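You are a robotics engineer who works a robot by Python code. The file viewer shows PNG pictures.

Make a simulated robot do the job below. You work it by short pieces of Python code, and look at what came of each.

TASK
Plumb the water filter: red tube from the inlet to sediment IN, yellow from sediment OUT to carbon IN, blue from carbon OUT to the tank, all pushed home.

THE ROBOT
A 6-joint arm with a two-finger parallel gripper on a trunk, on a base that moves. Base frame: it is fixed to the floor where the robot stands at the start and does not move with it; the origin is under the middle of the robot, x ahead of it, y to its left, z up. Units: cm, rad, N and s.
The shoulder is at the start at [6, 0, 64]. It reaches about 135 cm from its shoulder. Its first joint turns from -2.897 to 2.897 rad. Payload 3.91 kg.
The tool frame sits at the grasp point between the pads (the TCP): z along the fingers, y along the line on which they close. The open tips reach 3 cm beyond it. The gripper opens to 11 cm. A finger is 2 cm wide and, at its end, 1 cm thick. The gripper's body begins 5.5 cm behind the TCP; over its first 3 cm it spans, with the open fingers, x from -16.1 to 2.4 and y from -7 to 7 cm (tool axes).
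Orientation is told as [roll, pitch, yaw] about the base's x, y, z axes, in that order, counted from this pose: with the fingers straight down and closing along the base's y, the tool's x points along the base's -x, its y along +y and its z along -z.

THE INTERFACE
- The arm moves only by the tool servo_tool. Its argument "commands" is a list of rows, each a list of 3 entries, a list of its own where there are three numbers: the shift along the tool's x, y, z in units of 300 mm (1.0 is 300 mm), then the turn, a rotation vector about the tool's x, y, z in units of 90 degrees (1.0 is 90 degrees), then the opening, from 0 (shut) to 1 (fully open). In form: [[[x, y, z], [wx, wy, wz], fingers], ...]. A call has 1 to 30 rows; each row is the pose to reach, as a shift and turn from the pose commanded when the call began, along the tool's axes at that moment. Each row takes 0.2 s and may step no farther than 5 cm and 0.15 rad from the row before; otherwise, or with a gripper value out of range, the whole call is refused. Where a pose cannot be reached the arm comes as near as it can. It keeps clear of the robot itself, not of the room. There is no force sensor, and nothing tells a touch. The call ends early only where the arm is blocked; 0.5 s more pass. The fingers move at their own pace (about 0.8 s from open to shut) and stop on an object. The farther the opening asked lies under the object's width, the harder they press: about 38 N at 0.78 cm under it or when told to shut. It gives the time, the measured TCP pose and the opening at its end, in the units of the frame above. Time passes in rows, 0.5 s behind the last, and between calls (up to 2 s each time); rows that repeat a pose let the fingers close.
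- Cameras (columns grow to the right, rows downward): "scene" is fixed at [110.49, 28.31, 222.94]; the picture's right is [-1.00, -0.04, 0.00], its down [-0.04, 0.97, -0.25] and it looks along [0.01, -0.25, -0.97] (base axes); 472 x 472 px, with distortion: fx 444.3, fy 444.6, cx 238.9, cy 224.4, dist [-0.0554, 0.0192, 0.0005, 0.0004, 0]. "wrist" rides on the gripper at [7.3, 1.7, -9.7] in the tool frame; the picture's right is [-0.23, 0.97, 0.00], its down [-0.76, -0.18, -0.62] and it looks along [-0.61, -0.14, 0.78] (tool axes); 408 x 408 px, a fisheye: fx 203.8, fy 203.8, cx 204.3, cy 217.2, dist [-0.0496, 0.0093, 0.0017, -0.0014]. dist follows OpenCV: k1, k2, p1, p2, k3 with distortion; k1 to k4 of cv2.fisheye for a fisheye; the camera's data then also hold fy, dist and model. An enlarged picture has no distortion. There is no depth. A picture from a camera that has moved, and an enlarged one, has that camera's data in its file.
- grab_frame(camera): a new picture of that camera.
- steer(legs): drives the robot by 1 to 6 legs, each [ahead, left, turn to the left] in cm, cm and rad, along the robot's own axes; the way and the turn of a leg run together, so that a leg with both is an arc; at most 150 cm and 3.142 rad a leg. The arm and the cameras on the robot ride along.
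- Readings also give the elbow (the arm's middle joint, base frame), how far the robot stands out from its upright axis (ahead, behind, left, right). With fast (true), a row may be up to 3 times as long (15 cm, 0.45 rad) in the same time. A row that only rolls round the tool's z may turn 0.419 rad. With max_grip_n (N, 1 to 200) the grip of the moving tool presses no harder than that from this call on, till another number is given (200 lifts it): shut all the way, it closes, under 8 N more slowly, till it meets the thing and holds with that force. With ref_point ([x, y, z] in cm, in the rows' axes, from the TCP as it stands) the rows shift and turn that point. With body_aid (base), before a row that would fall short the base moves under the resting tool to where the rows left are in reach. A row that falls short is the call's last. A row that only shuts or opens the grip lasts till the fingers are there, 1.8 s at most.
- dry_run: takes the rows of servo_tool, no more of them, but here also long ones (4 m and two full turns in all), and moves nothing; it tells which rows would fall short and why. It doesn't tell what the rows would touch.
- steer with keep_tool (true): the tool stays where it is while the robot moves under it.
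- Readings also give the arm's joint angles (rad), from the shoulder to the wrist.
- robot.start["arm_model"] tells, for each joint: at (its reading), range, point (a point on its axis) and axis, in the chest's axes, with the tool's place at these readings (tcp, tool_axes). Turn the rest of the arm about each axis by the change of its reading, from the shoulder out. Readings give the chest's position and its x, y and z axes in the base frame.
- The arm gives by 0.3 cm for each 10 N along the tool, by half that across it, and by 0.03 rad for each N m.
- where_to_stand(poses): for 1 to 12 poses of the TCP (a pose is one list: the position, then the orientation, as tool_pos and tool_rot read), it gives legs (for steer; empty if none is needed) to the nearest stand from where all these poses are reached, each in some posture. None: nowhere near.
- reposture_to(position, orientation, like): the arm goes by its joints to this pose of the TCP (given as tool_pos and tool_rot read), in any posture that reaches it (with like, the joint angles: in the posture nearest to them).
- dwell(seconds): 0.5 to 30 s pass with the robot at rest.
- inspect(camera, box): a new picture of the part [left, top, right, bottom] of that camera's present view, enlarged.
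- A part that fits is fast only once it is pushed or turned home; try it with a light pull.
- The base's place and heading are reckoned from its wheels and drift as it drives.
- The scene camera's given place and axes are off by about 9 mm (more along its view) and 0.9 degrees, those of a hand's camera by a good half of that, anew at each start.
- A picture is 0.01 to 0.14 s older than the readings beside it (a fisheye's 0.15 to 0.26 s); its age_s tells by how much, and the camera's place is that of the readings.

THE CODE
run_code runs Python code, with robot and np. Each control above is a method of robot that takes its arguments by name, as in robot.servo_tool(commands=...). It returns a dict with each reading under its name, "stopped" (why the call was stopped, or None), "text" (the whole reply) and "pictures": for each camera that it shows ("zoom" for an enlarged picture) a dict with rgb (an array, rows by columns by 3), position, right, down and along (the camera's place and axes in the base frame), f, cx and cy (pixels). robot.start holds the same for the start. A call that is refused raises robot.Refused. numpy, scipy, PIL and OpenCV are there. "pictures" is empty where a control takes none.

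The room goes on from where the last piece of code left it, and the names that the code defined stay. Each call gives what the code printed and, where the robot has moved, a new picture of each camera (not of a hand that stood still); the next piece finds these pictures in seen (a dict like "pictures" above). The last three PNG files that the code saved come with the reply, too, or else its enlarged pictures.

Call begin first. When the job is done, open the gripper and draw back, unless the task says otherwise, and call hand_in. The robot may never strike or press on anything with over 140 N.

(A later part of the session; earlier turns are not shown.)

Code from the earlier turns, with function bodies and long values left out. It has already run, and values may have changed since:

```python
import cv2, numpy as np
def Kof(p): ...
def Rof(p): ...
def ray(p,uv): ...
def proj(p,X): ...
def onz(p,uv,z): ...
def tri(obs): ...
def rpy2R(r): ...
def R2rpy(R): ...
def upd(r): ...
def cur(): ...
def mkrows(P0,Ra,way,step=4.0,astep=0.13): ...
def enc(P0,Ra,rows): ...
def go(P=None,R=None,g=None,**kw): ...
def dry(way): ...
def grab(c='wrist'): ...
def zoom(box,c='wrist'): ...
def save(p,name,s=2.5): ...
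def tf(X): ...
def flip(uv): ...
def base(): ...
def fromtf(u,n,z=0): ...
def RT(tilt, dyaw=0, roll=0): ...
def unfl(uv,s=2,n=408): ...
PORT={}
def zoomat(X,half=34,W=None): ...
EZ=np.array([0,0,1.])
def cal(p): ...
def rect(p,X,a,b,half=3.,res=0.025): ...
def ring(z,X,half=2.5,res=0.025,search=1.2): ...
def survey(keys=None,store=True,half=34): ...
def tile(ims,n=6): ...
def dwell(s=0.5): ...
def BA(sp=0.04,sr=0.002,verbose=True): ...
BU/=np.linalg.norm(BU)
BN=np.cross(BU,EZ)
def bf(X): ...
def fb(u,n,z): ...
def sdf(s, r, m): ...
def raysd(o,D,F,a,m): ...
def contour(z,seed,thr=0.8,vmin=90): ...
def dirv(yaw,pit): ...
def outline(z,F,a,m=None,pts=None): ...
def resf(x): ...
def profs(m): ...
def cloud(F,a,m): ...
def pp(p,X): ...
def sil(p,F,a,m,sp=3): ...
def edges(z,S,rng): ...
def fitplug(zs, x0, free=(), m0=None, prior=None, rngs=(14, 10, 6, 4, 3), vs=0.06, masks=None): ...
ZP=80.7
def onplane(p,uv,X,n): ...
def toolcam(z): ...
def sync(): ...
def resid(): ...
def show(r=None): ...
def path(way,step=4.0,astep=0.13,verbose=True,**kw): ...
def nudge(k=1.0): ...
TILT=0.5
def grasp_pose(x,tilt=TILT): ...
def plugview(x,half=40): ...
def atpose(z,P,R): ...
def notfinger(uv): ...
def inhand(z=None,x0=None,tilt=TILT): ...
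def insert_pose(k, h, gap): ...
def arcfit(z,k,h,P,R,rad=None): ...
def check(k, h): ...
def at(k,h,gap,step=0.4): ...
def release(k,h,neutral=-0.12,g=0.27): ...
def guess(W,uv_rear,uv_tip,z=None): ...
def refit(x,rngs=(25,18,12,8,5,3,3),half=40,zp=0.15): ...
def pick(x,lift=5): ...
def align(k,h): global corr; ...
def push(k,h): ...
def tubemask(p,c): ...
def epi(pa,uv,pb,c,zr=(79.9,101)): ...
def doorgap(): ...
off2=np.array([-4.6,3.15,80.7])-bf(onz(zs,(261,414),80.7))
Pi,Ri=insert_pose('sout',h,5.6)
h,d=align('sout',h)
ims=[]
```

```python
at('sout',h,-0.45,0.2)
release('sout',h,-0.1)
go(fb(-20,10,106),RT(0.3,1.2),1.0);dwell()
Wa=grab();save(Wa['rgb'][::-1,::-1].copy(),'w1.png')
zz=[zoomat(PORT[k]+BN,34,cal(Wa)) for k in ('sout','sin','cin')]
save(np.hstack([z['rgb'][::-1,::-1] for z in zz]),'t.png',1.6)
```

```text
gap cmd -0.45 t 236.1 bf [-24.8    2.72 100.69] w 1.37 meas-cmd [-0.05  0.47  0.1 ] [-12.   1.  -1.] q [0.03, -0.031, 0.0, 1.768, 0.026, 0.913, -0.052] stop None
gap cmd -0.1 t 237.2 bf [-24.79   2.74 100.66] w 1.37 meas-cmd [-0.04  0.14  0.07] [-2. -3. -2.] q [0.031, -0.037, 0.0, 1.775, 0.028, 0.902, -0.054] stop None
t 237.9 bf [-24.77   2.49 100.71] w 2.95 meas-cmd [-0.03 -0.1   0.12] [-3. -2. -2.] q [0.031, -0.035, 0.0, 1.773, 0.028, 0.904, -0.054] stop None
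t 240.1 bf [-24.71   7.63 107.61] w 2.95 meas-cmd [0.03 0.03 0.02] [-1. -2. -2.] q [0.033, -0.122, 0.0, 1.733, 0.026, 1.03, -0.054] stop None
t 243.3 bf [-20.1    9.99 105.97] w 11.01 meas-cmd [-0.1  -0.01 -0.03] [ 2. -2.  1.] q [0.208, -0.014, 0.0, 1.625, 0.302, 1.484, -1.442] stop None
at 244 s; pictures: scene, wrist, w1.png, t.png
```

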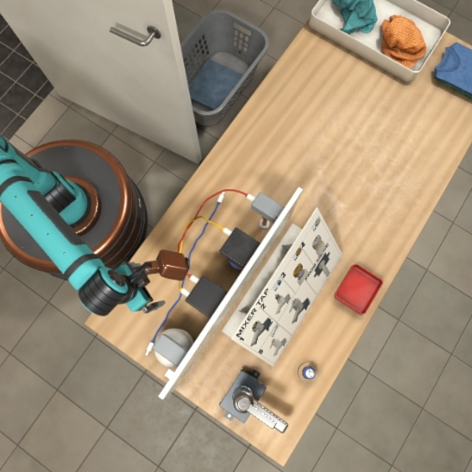

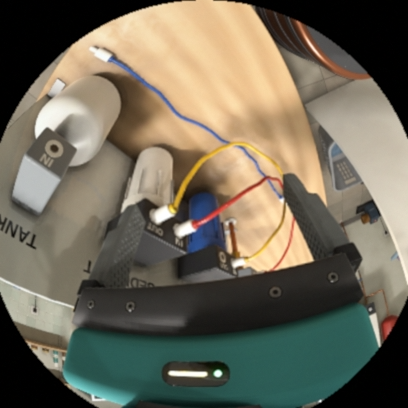

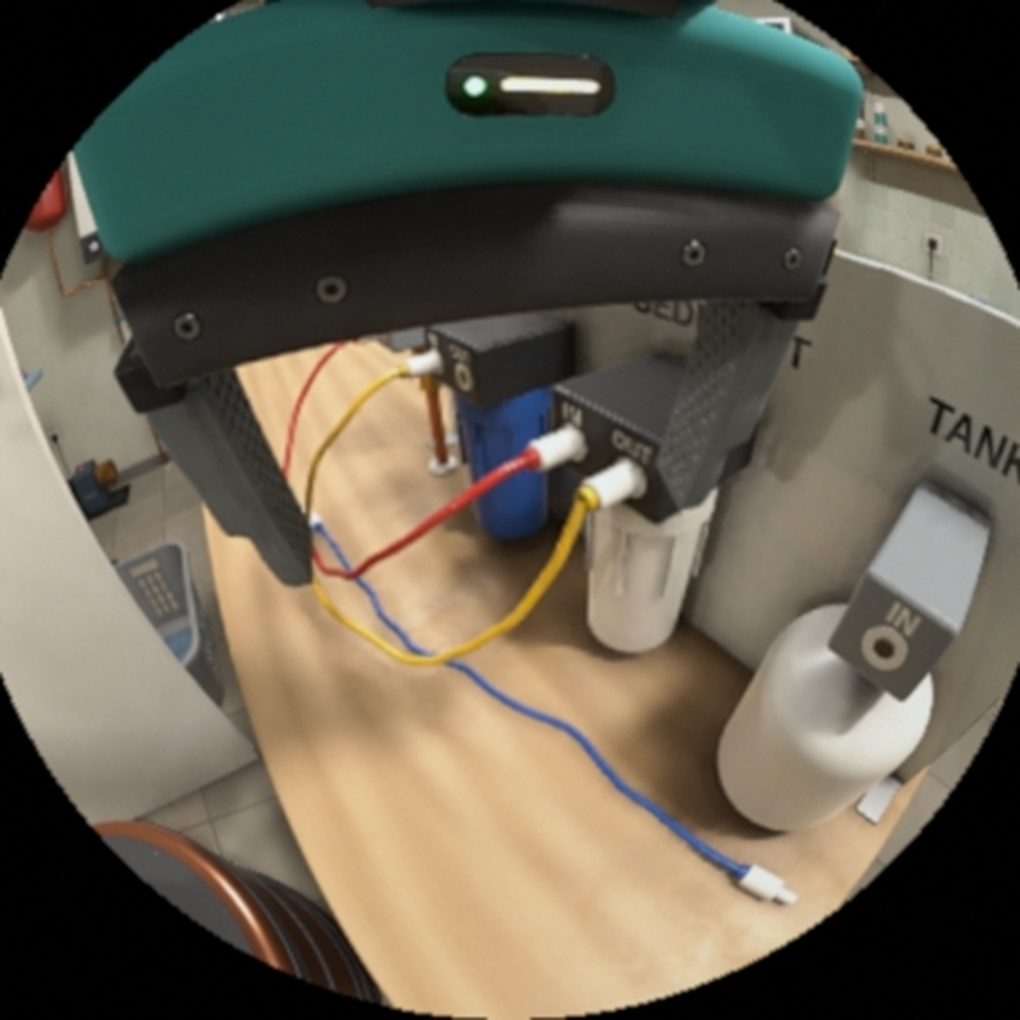

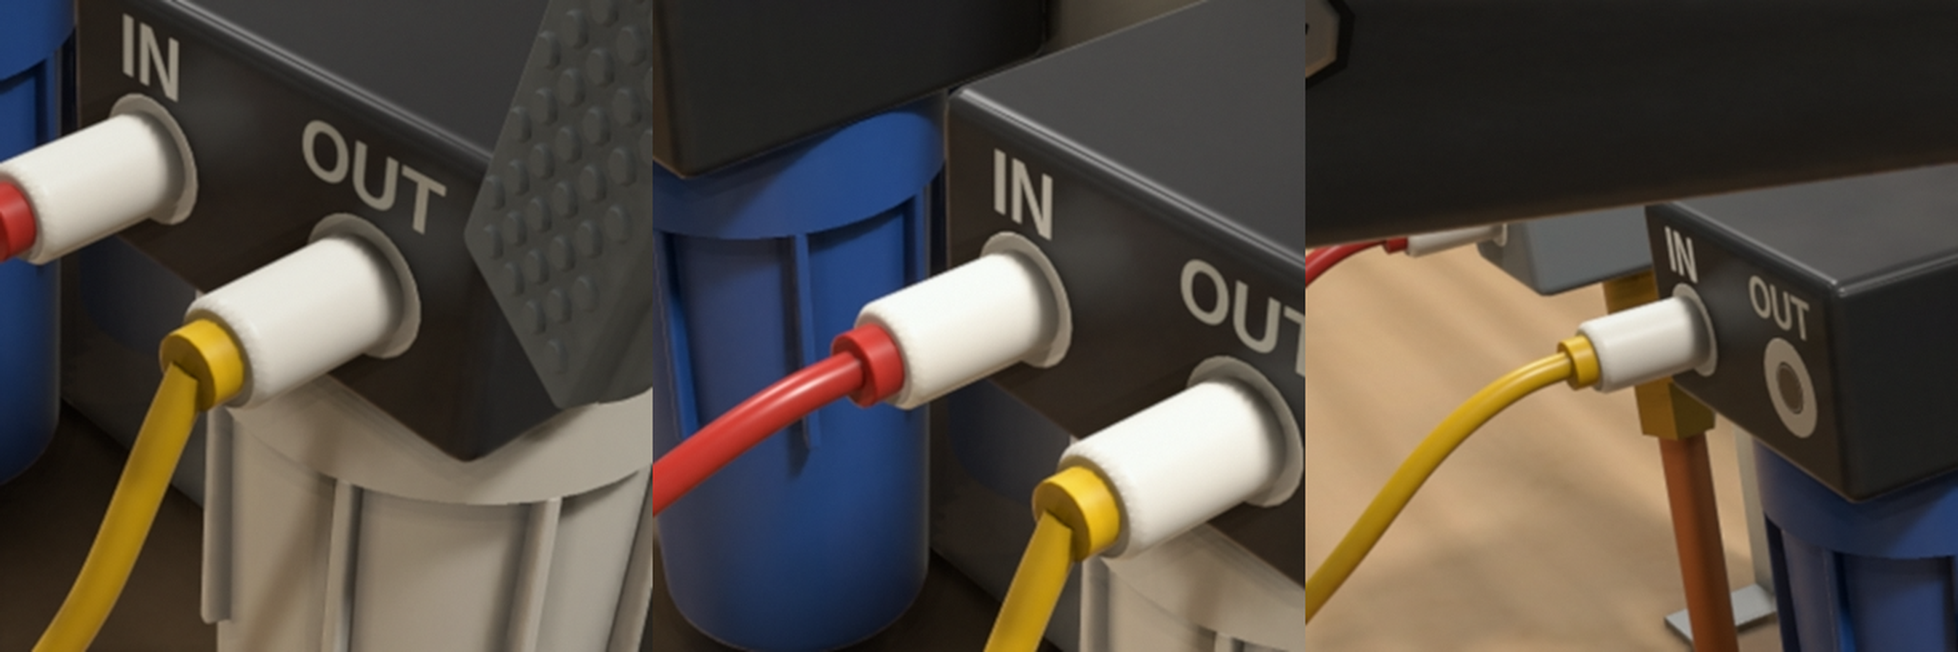

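```python
x=guess(Wa,flip((738,872)),flip((797,901)));print(x)
x,i0=refit(x,half=34);save(i0,'t.png',1)
# tank size and the table's end
for z_ in (90,92): print([bf(onz(zs0:=seen['scene'],uv,z_))+off2 for uv in ((155,347),(174,367),(174,327.5))])
print([bf(onz(cal(Wa),flip(uv),79.9)) for uv in ((925,772),(870,870),(820,925))])
def rev_pose(x,t=1.0):
    a=dirv(x[3],0);C=fb(x[0],x[1],79.9)-1.3*a   # sleeve centre, on the table
    return C+(3*np.sin(t)-np.cos(t)-0.2)*a+(0.2+3*np.cos(t)+np.sin(t))*EZ,RT(t,x[3]+np.pi)
Pr,Rr=rev_pose(x);print(bf(Pr))
way=[(fb(0,14,104),RT(0.7,1.5)),(Pr+3*BU+6*BN+[0,0,10],Rr),(Pr+1.5*BU+[0,0,3],Rr),(Pr,Rr),(Pr+12*BN-1.5*BU,RT(1.0,1.3))]
r=dry(way)
```

```text
len 4.861110735624169
[-3.944  3.11  80.7   -1.359  0.   ]
fit [-4.067  3.114 80.679 -1.409  0.003] sd [0.051 0.066 0.145 0.035 0.075] {} med 0.32 inl 0.88 [-0.  0. -0.]
[array([-6.468,  0.393, 90.   ]), array([-4.892, -7.408, 90.   ]), array([-14.037,  -1.089,  90.   ])]
[array([-6.692,  0.102, 92.   ]), array([-5.14 , -7.582, 92.   ]), array([-14.147,  -1.358,  92.   ])]
[array([  0.877, -11.898,  79.9  ]), array([ 1.188, -2.479, 79.9  ]), array([ 0.654,  2.733, 79.9  ])]
[-3.589  3.037 82.562]
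every row is in reach
at 244 s; pictures: scene, wrist, t.png
```

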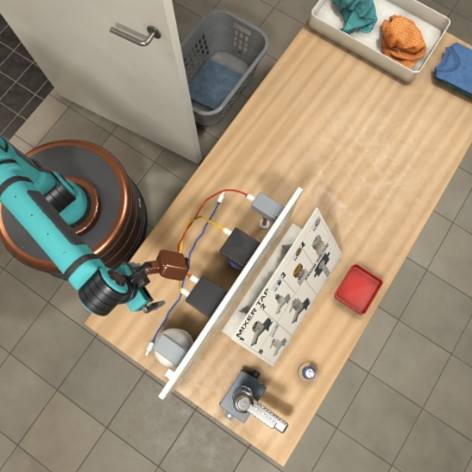

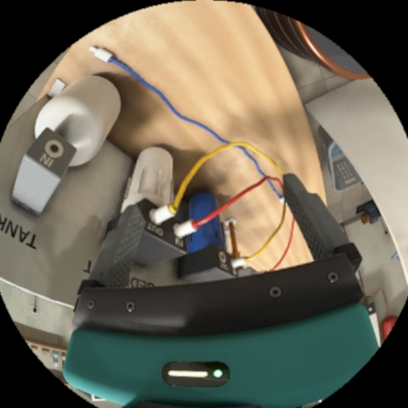

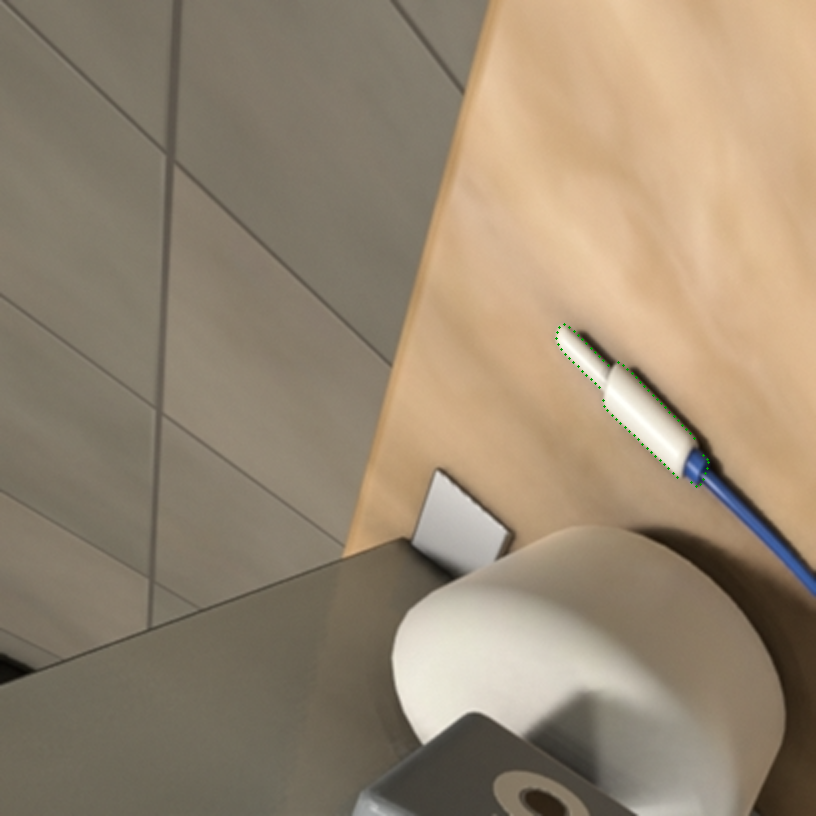

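```python
path([(way[0][0],way[0][1],0.27),way[1],way[2]],step=2.5,astep=0.1);dwell()
x2,i0=refit(x,(14,10,6,4,3));save(i0,'t.png',1)
zs=zoom([90,280,210,400],'scene');save(zs,'z.png',2)
```

```text
t 247.8 bf [-2.01  2.95 85.5 ] w 2.97 meas-cmd [ 0.08 -0.09 -0.06] [-2. -1. -1.] q [0.532, 0.44, 0.0, 1.564, 0.728, 1.841, -2.342] stop None
fit [-3.877  3.171 80.694 -1.402  0.002] sd [0.093 0.008 0.028 0.006 0.009] {} med 0.12 inl 0.89 [-0.  0. -0.]
at 248 s; pictures: scene, wrist, t.png, z.png
```

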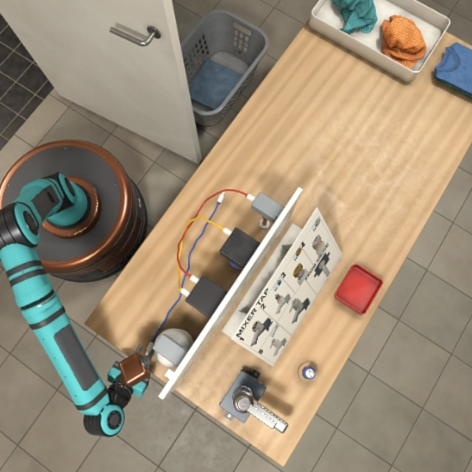

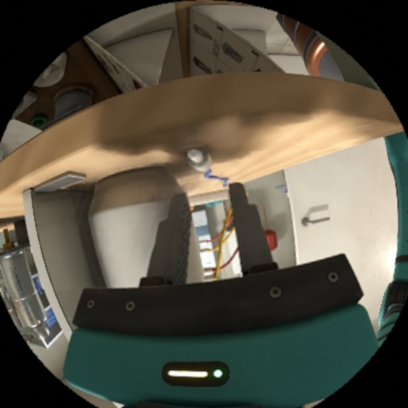

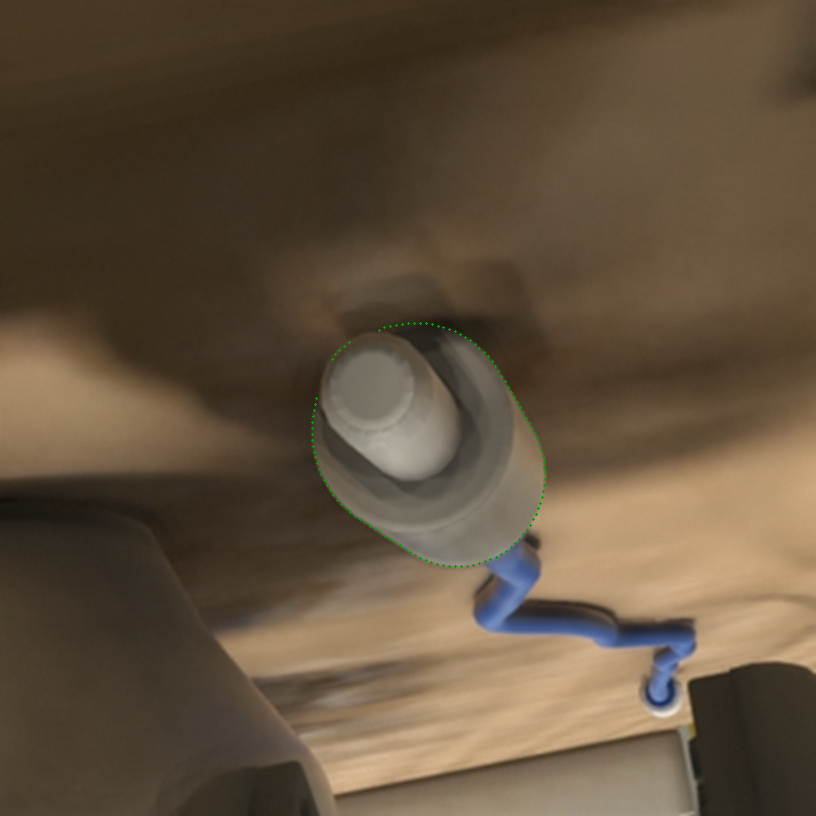

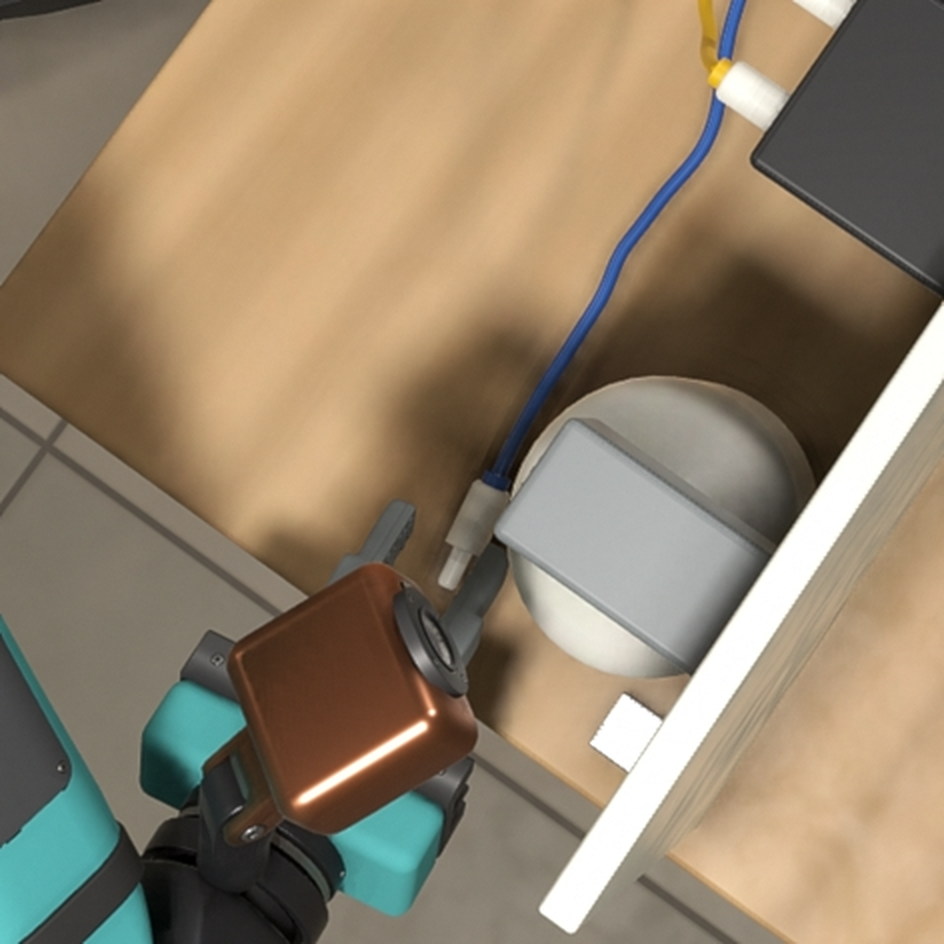

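```python
nudge(0.5)
xm=x2.copy();xm[0]=-3.95
Pr,Rr=rev_pose(xm)
go(Pr,Rr,step=0.8);dwell();assert np.abs(resid()[0]).max()<0.35
go(g=0.0);dwell()
Pe=Pr+12*BN-1.0*BU;Re=RT(1.0,1.4)
path([(Pr+[0,0,0.8],Rr),(Pe+[0,0,0.8],Re),(Pe,Re)],step=1.0,astep=0.05);dwell()
go(g=0.32);dwell()
path([(Pe+[0,0,3]+1.0*BU,Re),(Pe+[0,0,14]+2*BU,Re)],step=2)
go(fb(-12,18,108),RT(0.2,0.0),step=3,astep=0.12);dwell()
Wa=grab();save(Wa['rgb'][::-1,::-1].copy(),'w1.png')
```

```text
t 249.7 bf [-3.58  2.93 82.53] w 2.97 meas-cmd [-0.11 -0.16 -0.03] [-1. -1. -1.] q [0.515, 0.447, 0.0, 1.609, 0.724, 1.798, -2.374] stop None
t 250.8 bf [-3.54  2.97 82.5 ] w 1.35 meas-cmd [-0.07 -0.12 -0.06] [-4. -2.  3.] q [0.517, 0.447, 0.0, 1.609, 0.724, 1.799, -2.374] stop None
t 254.7 bf [-4.53 15.07 82.52] w 1.35 meas-cmd [-0.06 -0.02 -0.04] [-4. -2.  2.] q [0.641, 0.215, 0.0, 1.953, 0.841, 1.588, -2.32] stop None
t 255.8 bf [-4.54 15.08 82.49] w 3.57 meas-cmd [-0.07 -0.01 -0.07] [ 3. -5.  2.] q [0.642, 0.216, 0.0, 1.955, 0.846, 1.59, -2.328] stop None
t 258.5 bf [-2.67 15.1  96.38] w 3.57 meas-cmd [-0.19  0.01 -0.18] [ 3. -5.  1.] q [0.667, 0.145, 0.0, 1.773, 0.855, 1.773, -2.15] stop None
t 261.7 bf [-12.19  18.01 107.96] w 3.57 meas-cmd [-0.19  0.01 -0.04] [ 8. -0.  1.] q [0.295, -0.162, 0.0, 1.726, 0.063, 1.377, -0.311] stop None
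at 262 s; pictures: scene, wrist, w1.png
```

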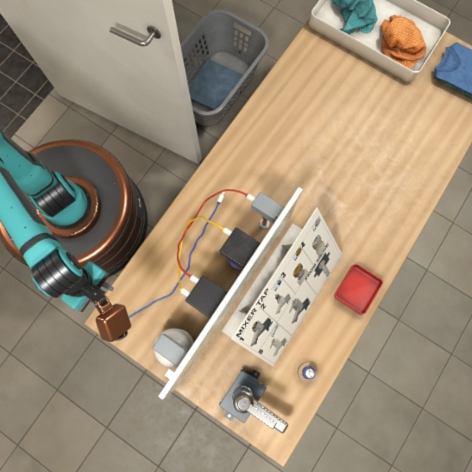

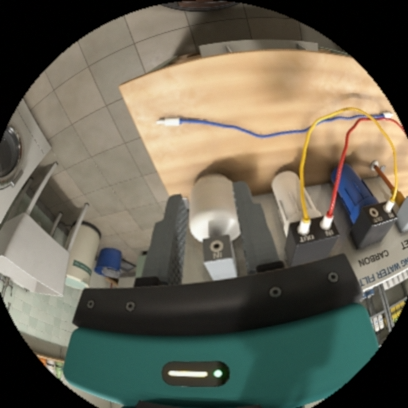

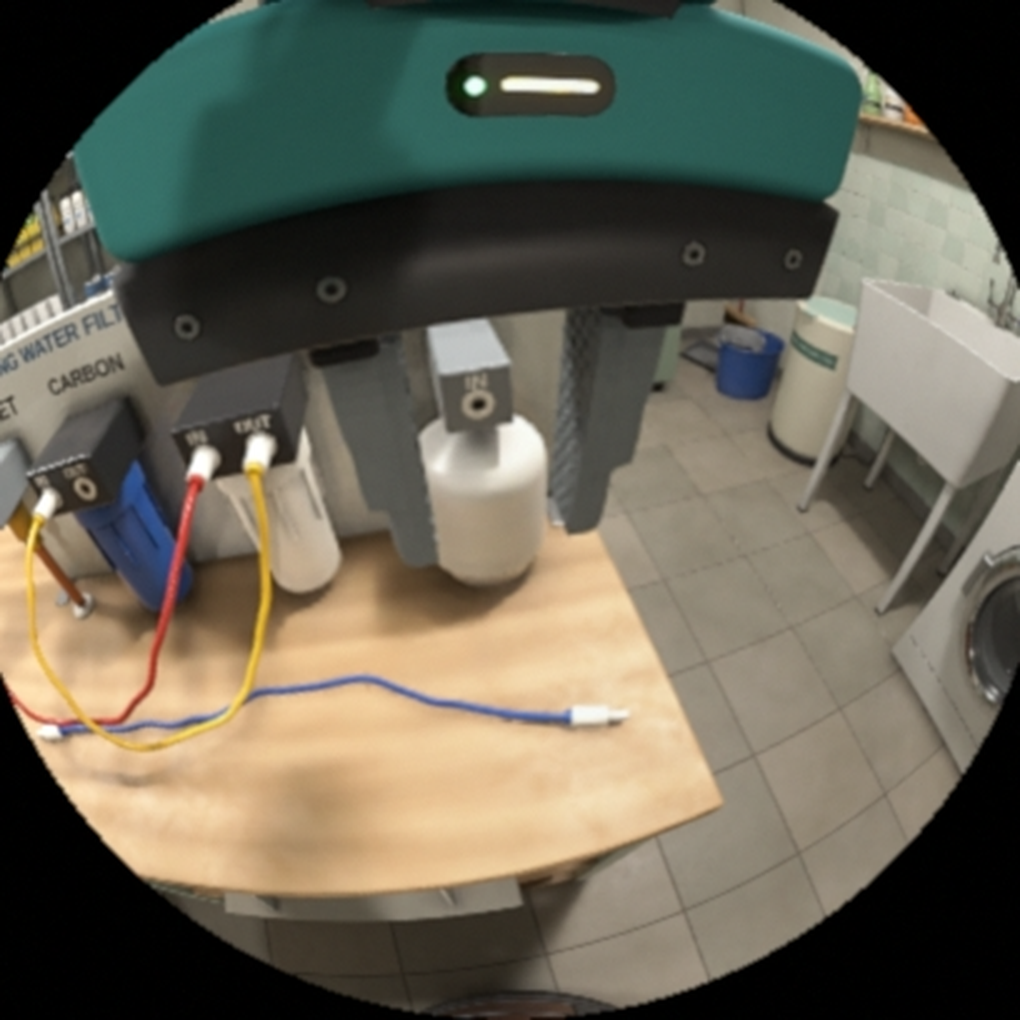

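```python
x=guess(Wa,flip((565,717)),flip((630,713)));print(x)
Pg,Rg=grasp_pose(x)
way=[(fb(-8,19,103),RT(TILT,x[3]*0.8),0.32),(Pg+[0,0,9],Rg)]
assert 'every' in dry(way)['text']
path(way);dwell()
x,i0=refit(x);save(i0,'t0.png',1)
assert abs(x[2]-ZP)<0.3
h=pick(x,lift=4)
```

```text
len 4.783753627278521
[-5.008 15.32  80.7   -1.819  0.   ]
every row is in reach
t 265.9 bf [-7.7  14.69 92.13] w 3.57 meas-cmd [-0.12  0.02 -0.03] [ 1.  1. -2.] q [0.159, 0.005, 0.0, 1.888, -0.517, 1.323, 1.799] stop None
fit [-5.163 15.084 80.636 -1.857 -0.001] sd [0.066 0.025 0.075 0.004 0.013] {} med 0.11 inl 0.95 [-0.  0. -0.]
t 267.6 bf [-7.7  14.41 85.69] w 3.57 meas-cmd [0.   0.07 0.03] [-2.  1.  2.] q [0.157, 0.045, 0.0, 1.965, -0.529, 1.239, 1.89] stop None
fit [-5.037 15.119 80.559 -1.858  0.001] sd [0.053 0.022 0.035 0.003 0.007] {} med 0.18 inl 0.99 [-0.  0. -0.]
t 268.9 bf [-7.79 14.28 83.05] w 3.57 meas-cmd [-0.21 -0.09 -0.11] [-1.  2.  4.] q [0.159, 0.063, 0.0, 1.995, -0.538, 1.197, 1.913] stop None
t 270.0 bf [-7.67 14.21 83.18] w 1.37 meas-cmd [-0.09 -0.16  0.02] [ 5. -6. -7.] q [0.161, 0.063, 0.0, 1.993, -0.531, 1.197, 1.918] stop None
t 271.6 bf [-7.67 14.41 87.27] w 1.37 meas-cmd [-0.09  0.04  0.11] [ 5. -6. -5.] q [0.161, 0.037, 0.0, 1.944, -0.517, 1.26, 1.878] stop None
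fit [-0.128 -2.681 -2.316  0.006 -0.013] sd [0.025 0.095 0.046 0.008 0.009] {} med 0.48 inl 0.75 [-0.  0.  0.]
at 272 s; pictures: scene, wrist, t0.png, t.png
```

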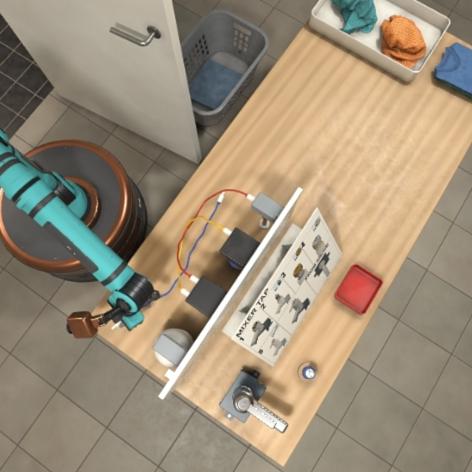

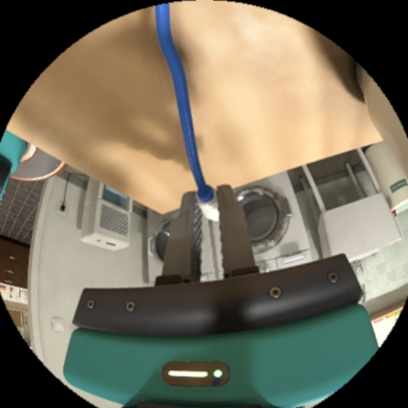

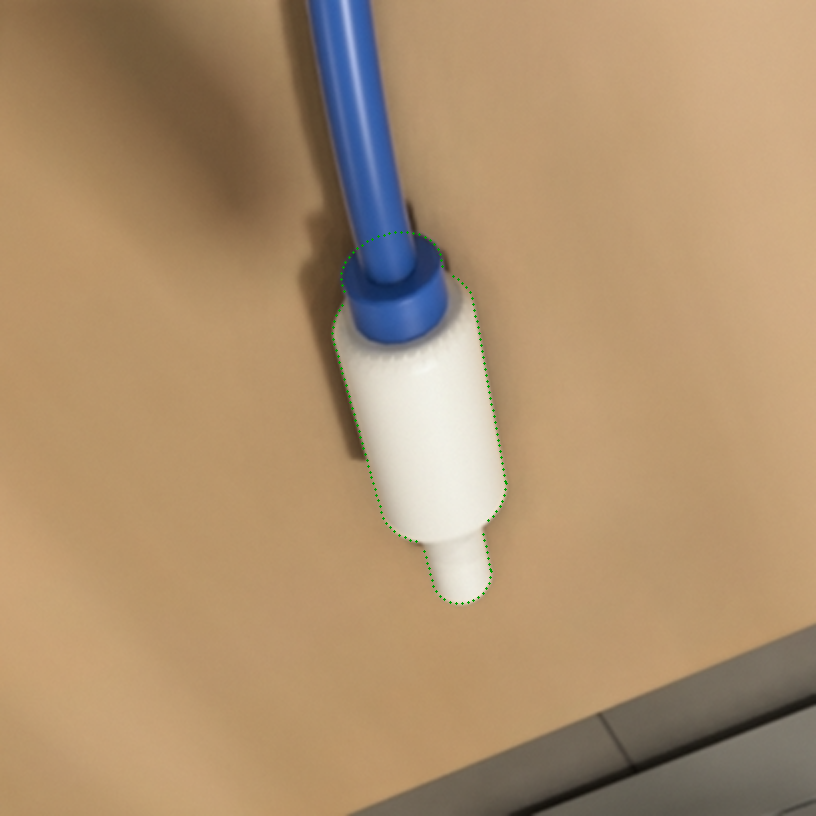

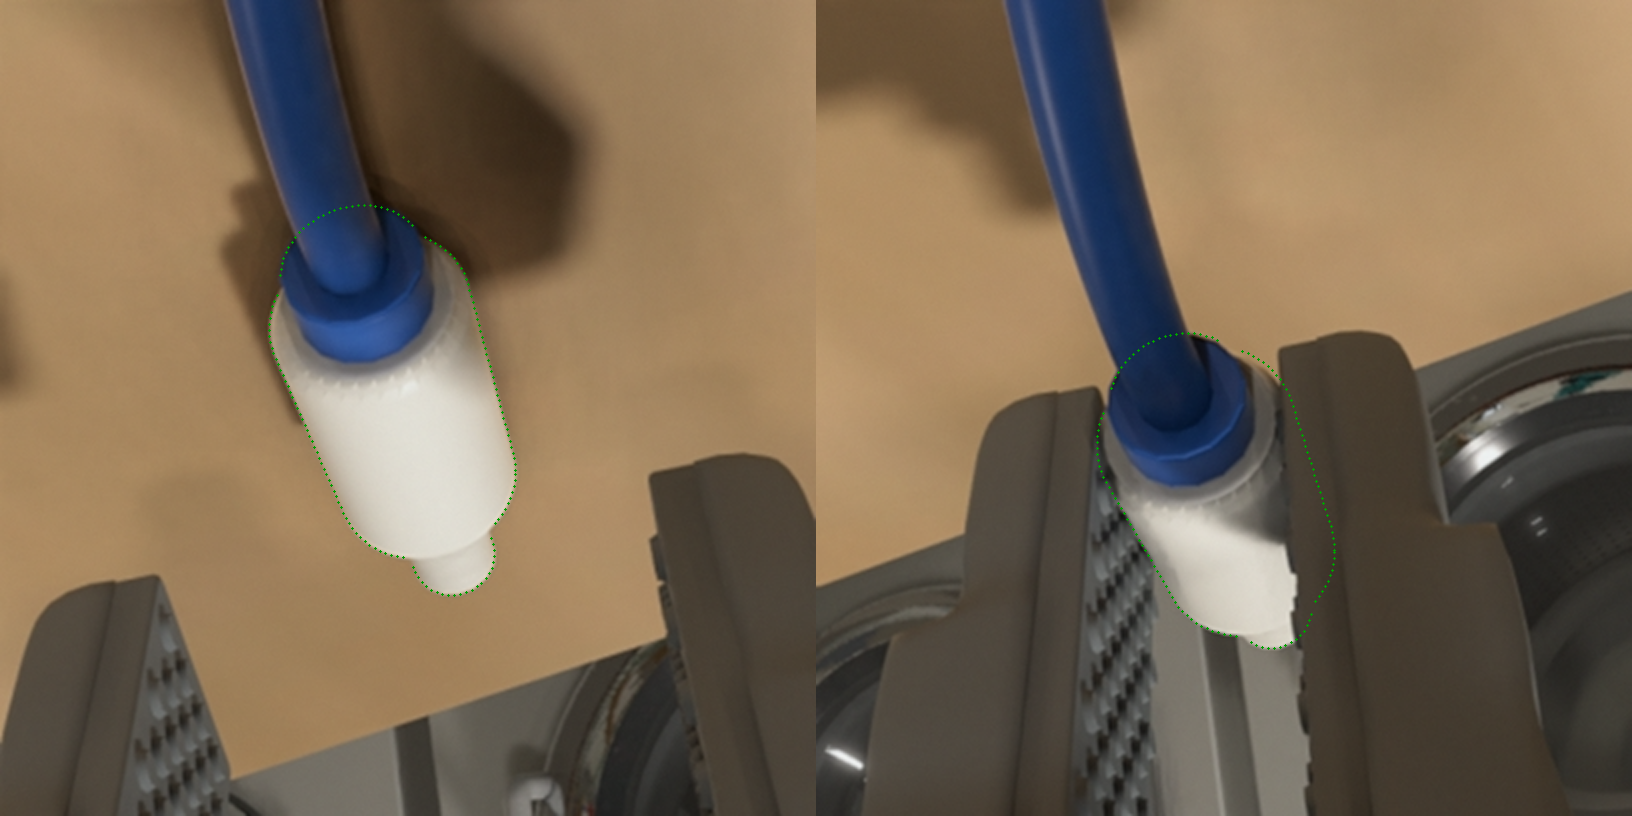

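```python
way=[(fb(10,16,93),RT(TILT,-1.6)),(fb(17,16,103),RT(TILT,-1.4)),(fb(14,15,114),RT(0.6,-1.1))]
way2=[(fb(6,13,125),RT(0.7,-0.6)),(fb(-3,11,134),RT(0.7,0.0)),(fb(-6,11,139),RT(0.7,0.3)),(fb(-7,12,139),RT(0.7,0.6))]
assert 'every' in dry(way+way2)['text']
path(way,step=1.5,astep=0.08);dwell(0.5)
zs=zoom([40,170,240,370],'scene');save(zs,'z.png',2)
```

```text
every row is in reach
t 279.1 bf [ 14.01  15.06 113.94] w 1.37 meas-cmd [ 0.01  0.06 -0.06] [ 3. -4. -1.] q [0.548, -0.016, 0.0, 1.527, -0.325, 1.121, 0.609] stop None
at 280 s; pictures: scene, wrist, z.png
```

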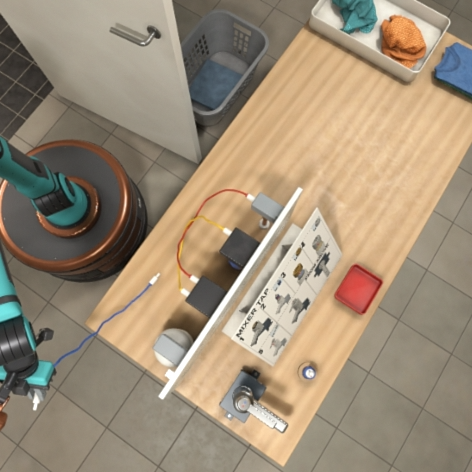

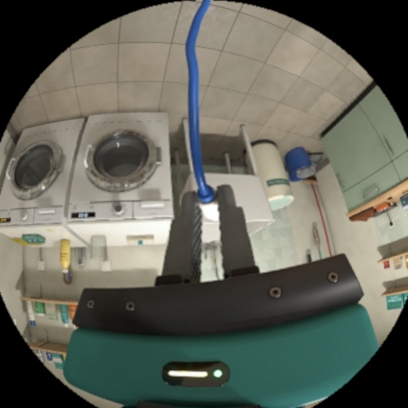

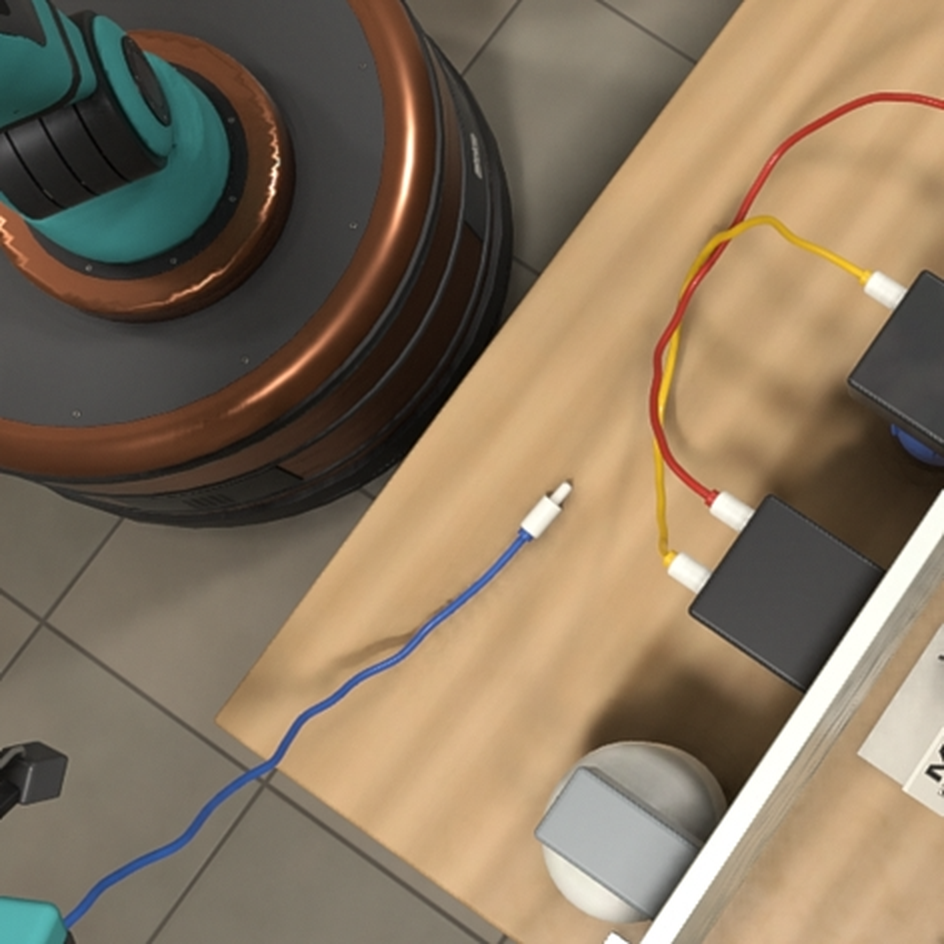

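```python
way2=[(fb(10,13,125),RT(0.7,-0.6)),(fb(0,11,135),RT(0.7,0.0)),(fb(-5,11,139),RT(0.7,0.3)),(fb(-6,12,139),RT(0.7,0.6))]
assert 'every' in dry(way2)['text']
path(way2,step=1.0,astep=0.06);dwell(3)
zs=zoom([60,240,180,360],'scene');save(zs,'z.png',2)
```

```text
every row is in reach
t 288.7 bf [ -6.06  12.24 138.97] w 1.37 meas-cmd [-0.06  0.24 -0.03] [ 8. -2. -1.] q [0.541, 0.089, 0.0, 0.941, 0.644, 1.733, -0.92] stop None
at 292 s; pictures: scene, wrist, z.png
```

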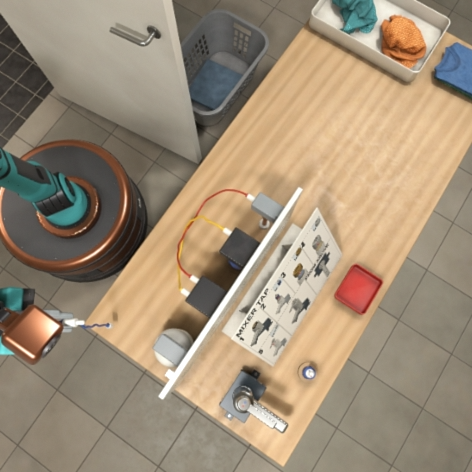

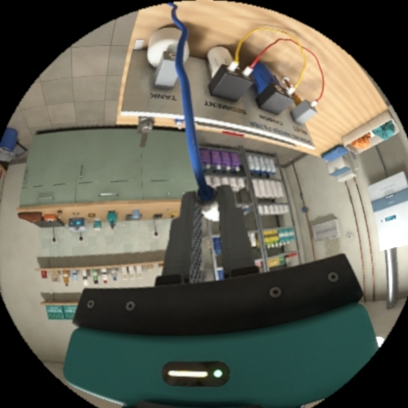

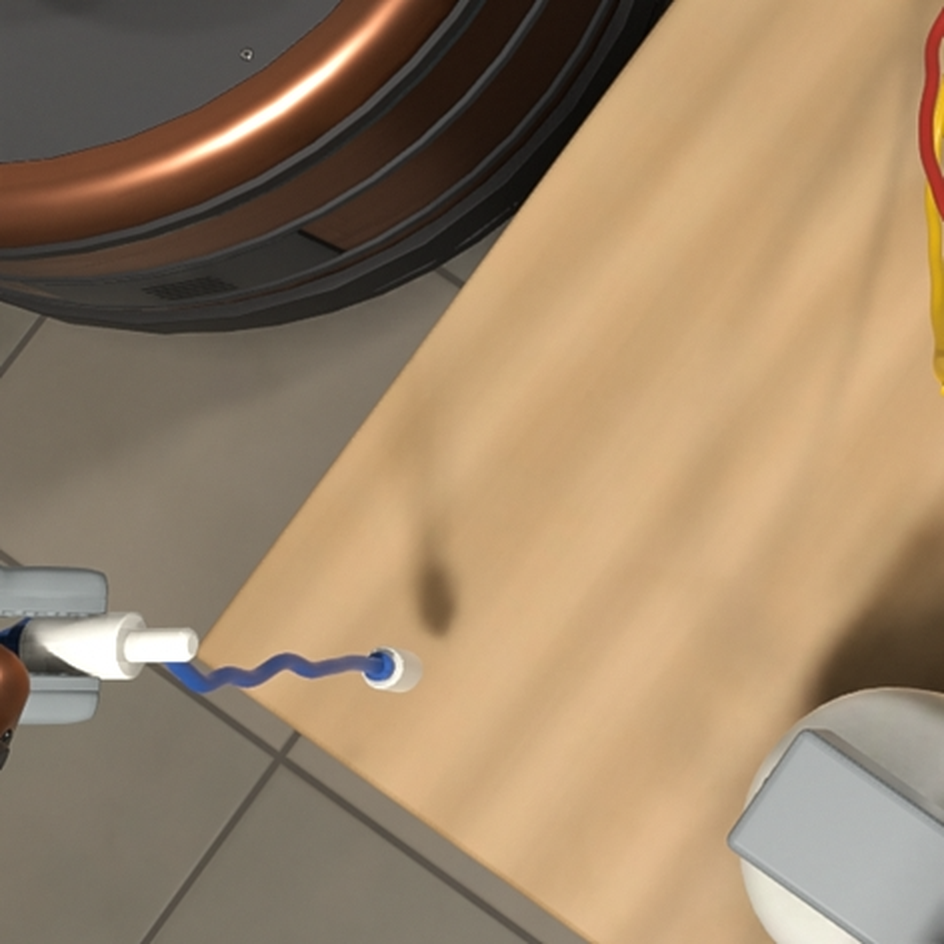

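```python
ims=[zoom([85,295,145,355],'scene')['rgb']]
for z_ in (137,135.5):
    go(fb(-6,11,z_),step=0.7);dwell(1.5);ims.append(zoom([85,295,145,355],'scene')['rgb'])
save(np.hstack(ims),'t.png',1.3)
```

```text
t 293.0 bf [ -5.97  11.21 137.08] w 1.37 meas-cmd [0.03 0.21 0.08] [ 8. -2. -3.] q [0.531, 0.077, 0.0, 0.998, 0.635, 1.689, -0.939] stop None
t 295.4 bf [ -6.08  11.19 135.52] w 1.37 meas-cmd [-0.08  0.19  0.02] [ 8. -2. -3.] q [0.531, 0.059, 0.0, 1.051, 0.634, 1.662, -0.96] stop None
at 297 s; pictures: scene, wrist, t.png
```

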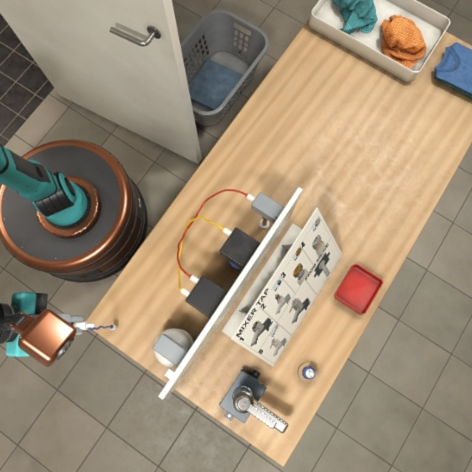

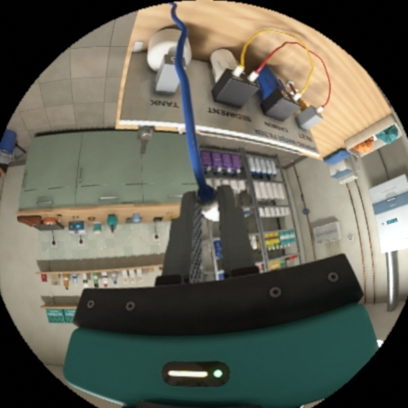

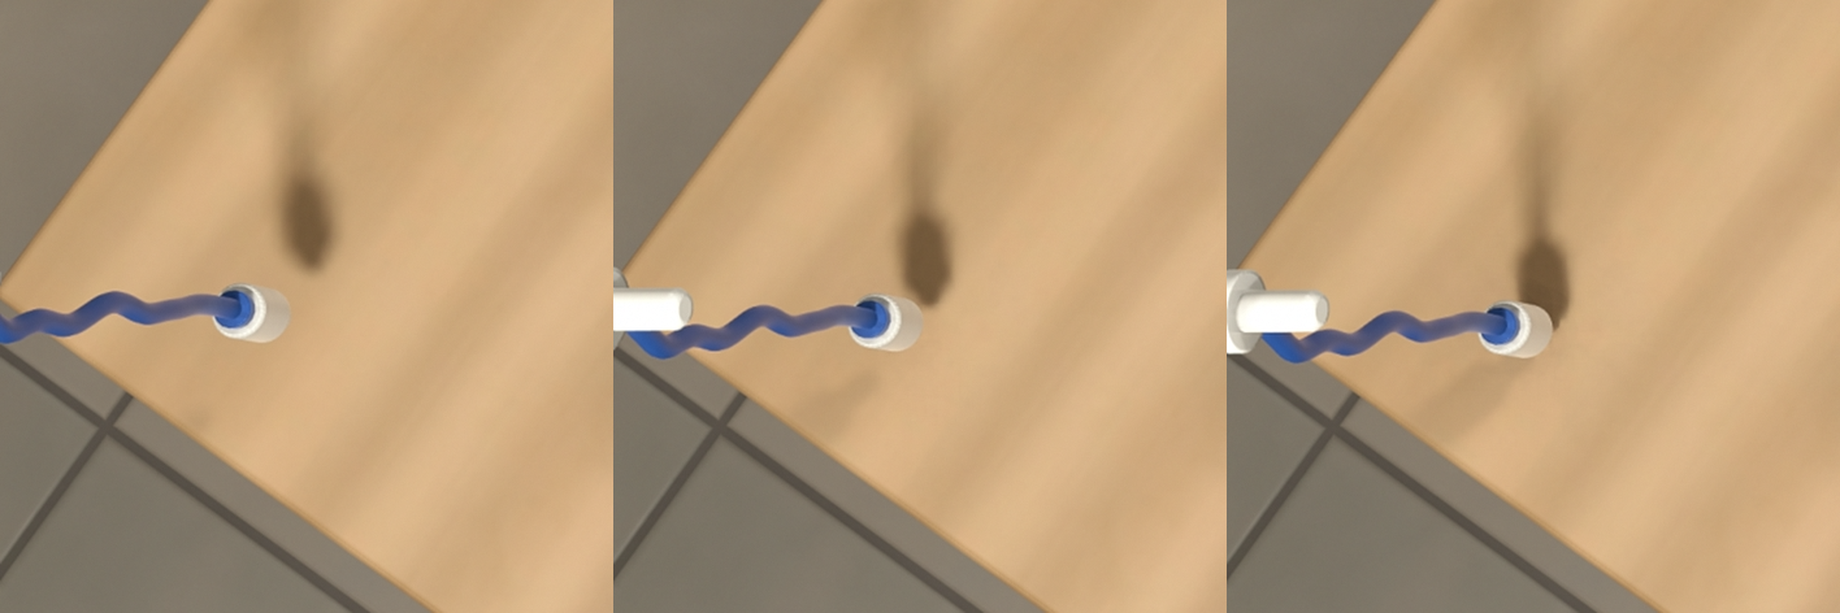

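```python
way=[(fb(-6-d_,11,135.1-dz),RT(0.7,0.6+0.01*d_)) for d_,dz in ((1,0.1),(4,0.6),(8,1.6),(14,4),(21,8.5))]
assert 'every' in dry(way)['text']
path(way[:4],step=0.8,astep=0.06);dwell(0.5);ims=[zoom([85,275,165,355],'scene')['rgb']]
path(way[4:],step=0.8,astep=0.06);dwell(0.5);ims+=[zoom([85,275,165,355],'scene')['rgb']]
save(np.hstack(ims),'t.png',1.5)
```

```text
every row is in reach
t 301.7 bf [-20.03  11.1  131.11] w 1.37 meas-cmd [-0.03  0.1   0.01] [ 3. -4. -6.] q [0.305, -0.052, 0.0, 1.265, 0.599, 1.536, -0.951] stop None
t 305.6 bf [-27.06  11.05 126.64] w 1.37 meas-cmd [-0.06  0.05  0.04] [ 3. -2. -4.] q [0.182, -0.099, 0.0, 1.401, 0.581, 1.435, -0.96] stop None
at 306 s; pictures: scene, wrist, t.png
```

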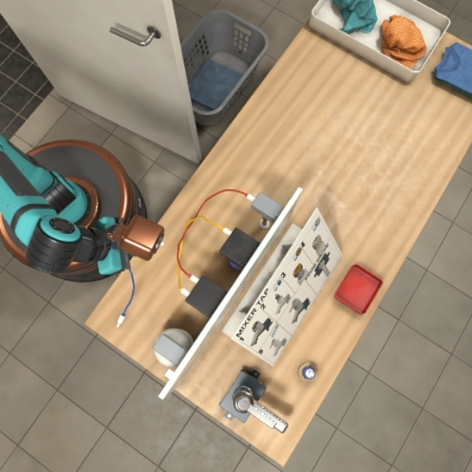

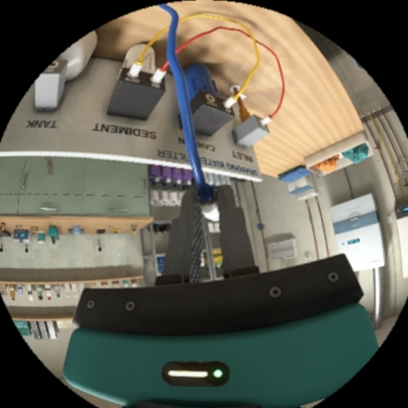

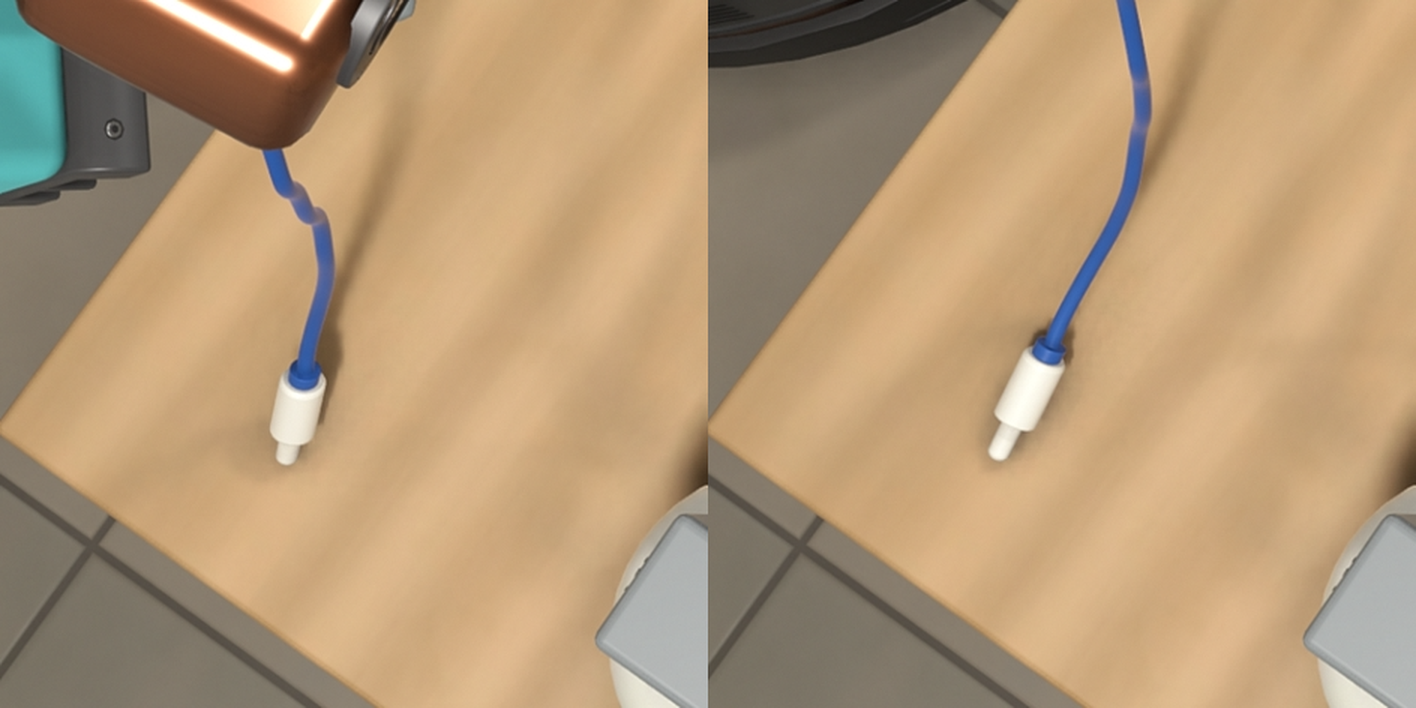

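```python
Pi,Ri=insert_pose('cout',h,5.6)
way=[(fb(-35,13,119),RT(0.55,0.7)),(fb(-41,14,108),RT(0.5,0.35)),(fb(-41.2,11,103),RT(0.5,0.05)),(Pi,Ri)]
assert 'every' in dry(way)['text']
path(way,step=1.0,astep=0.06)
h,d=align('cout',h)
```

```text
every row is in reach
t 314.1 bf [-41.33   8.22 100.56] w 1.37 meas-cmd [-0.13 -0.09 -0.01] [7. 0. 3.] q [-0.281, -0.106, 0.0, 1.85, -0.171, 0.899, 0.346] stop None
fit [-0.104 -2.71  -2.329  0.001 -0.012] sd [0.022 0.091 0.045 0.006 0.009] {} med 0.19 inl 0.96 [-0.  0.  0.]
gap cmd 3.6 t 316.2 bf [-41.26   6.32 100.61] w 1.37 meas-cmd [-0.05 -0.01  0.03] [-4. -2. -2.] q [-0.269, -0.073, 0.0, 1.813, -0.157, 0.909, 0.326] stop None
arc [-0.02   0.058] n 38 med 0.20
tip-port [ 0.02   1.986 -0.058]
gap cmd 2.1 t 317.9 bf [-41.25   4.88 100.56] w 1.37 meas-cmd [-0.03  0.05 -0.06] [-4. -2. -2.] q [-0.262, -0.047, 0.0, 1.787, -0.154, 0.911, 0.318] stop None
arc [-0.016 -0.032] n 32 med 0.14
tip-port [0.003 0.547 0.073]
at 318 s; pictures: scene, wrist, t.png
```

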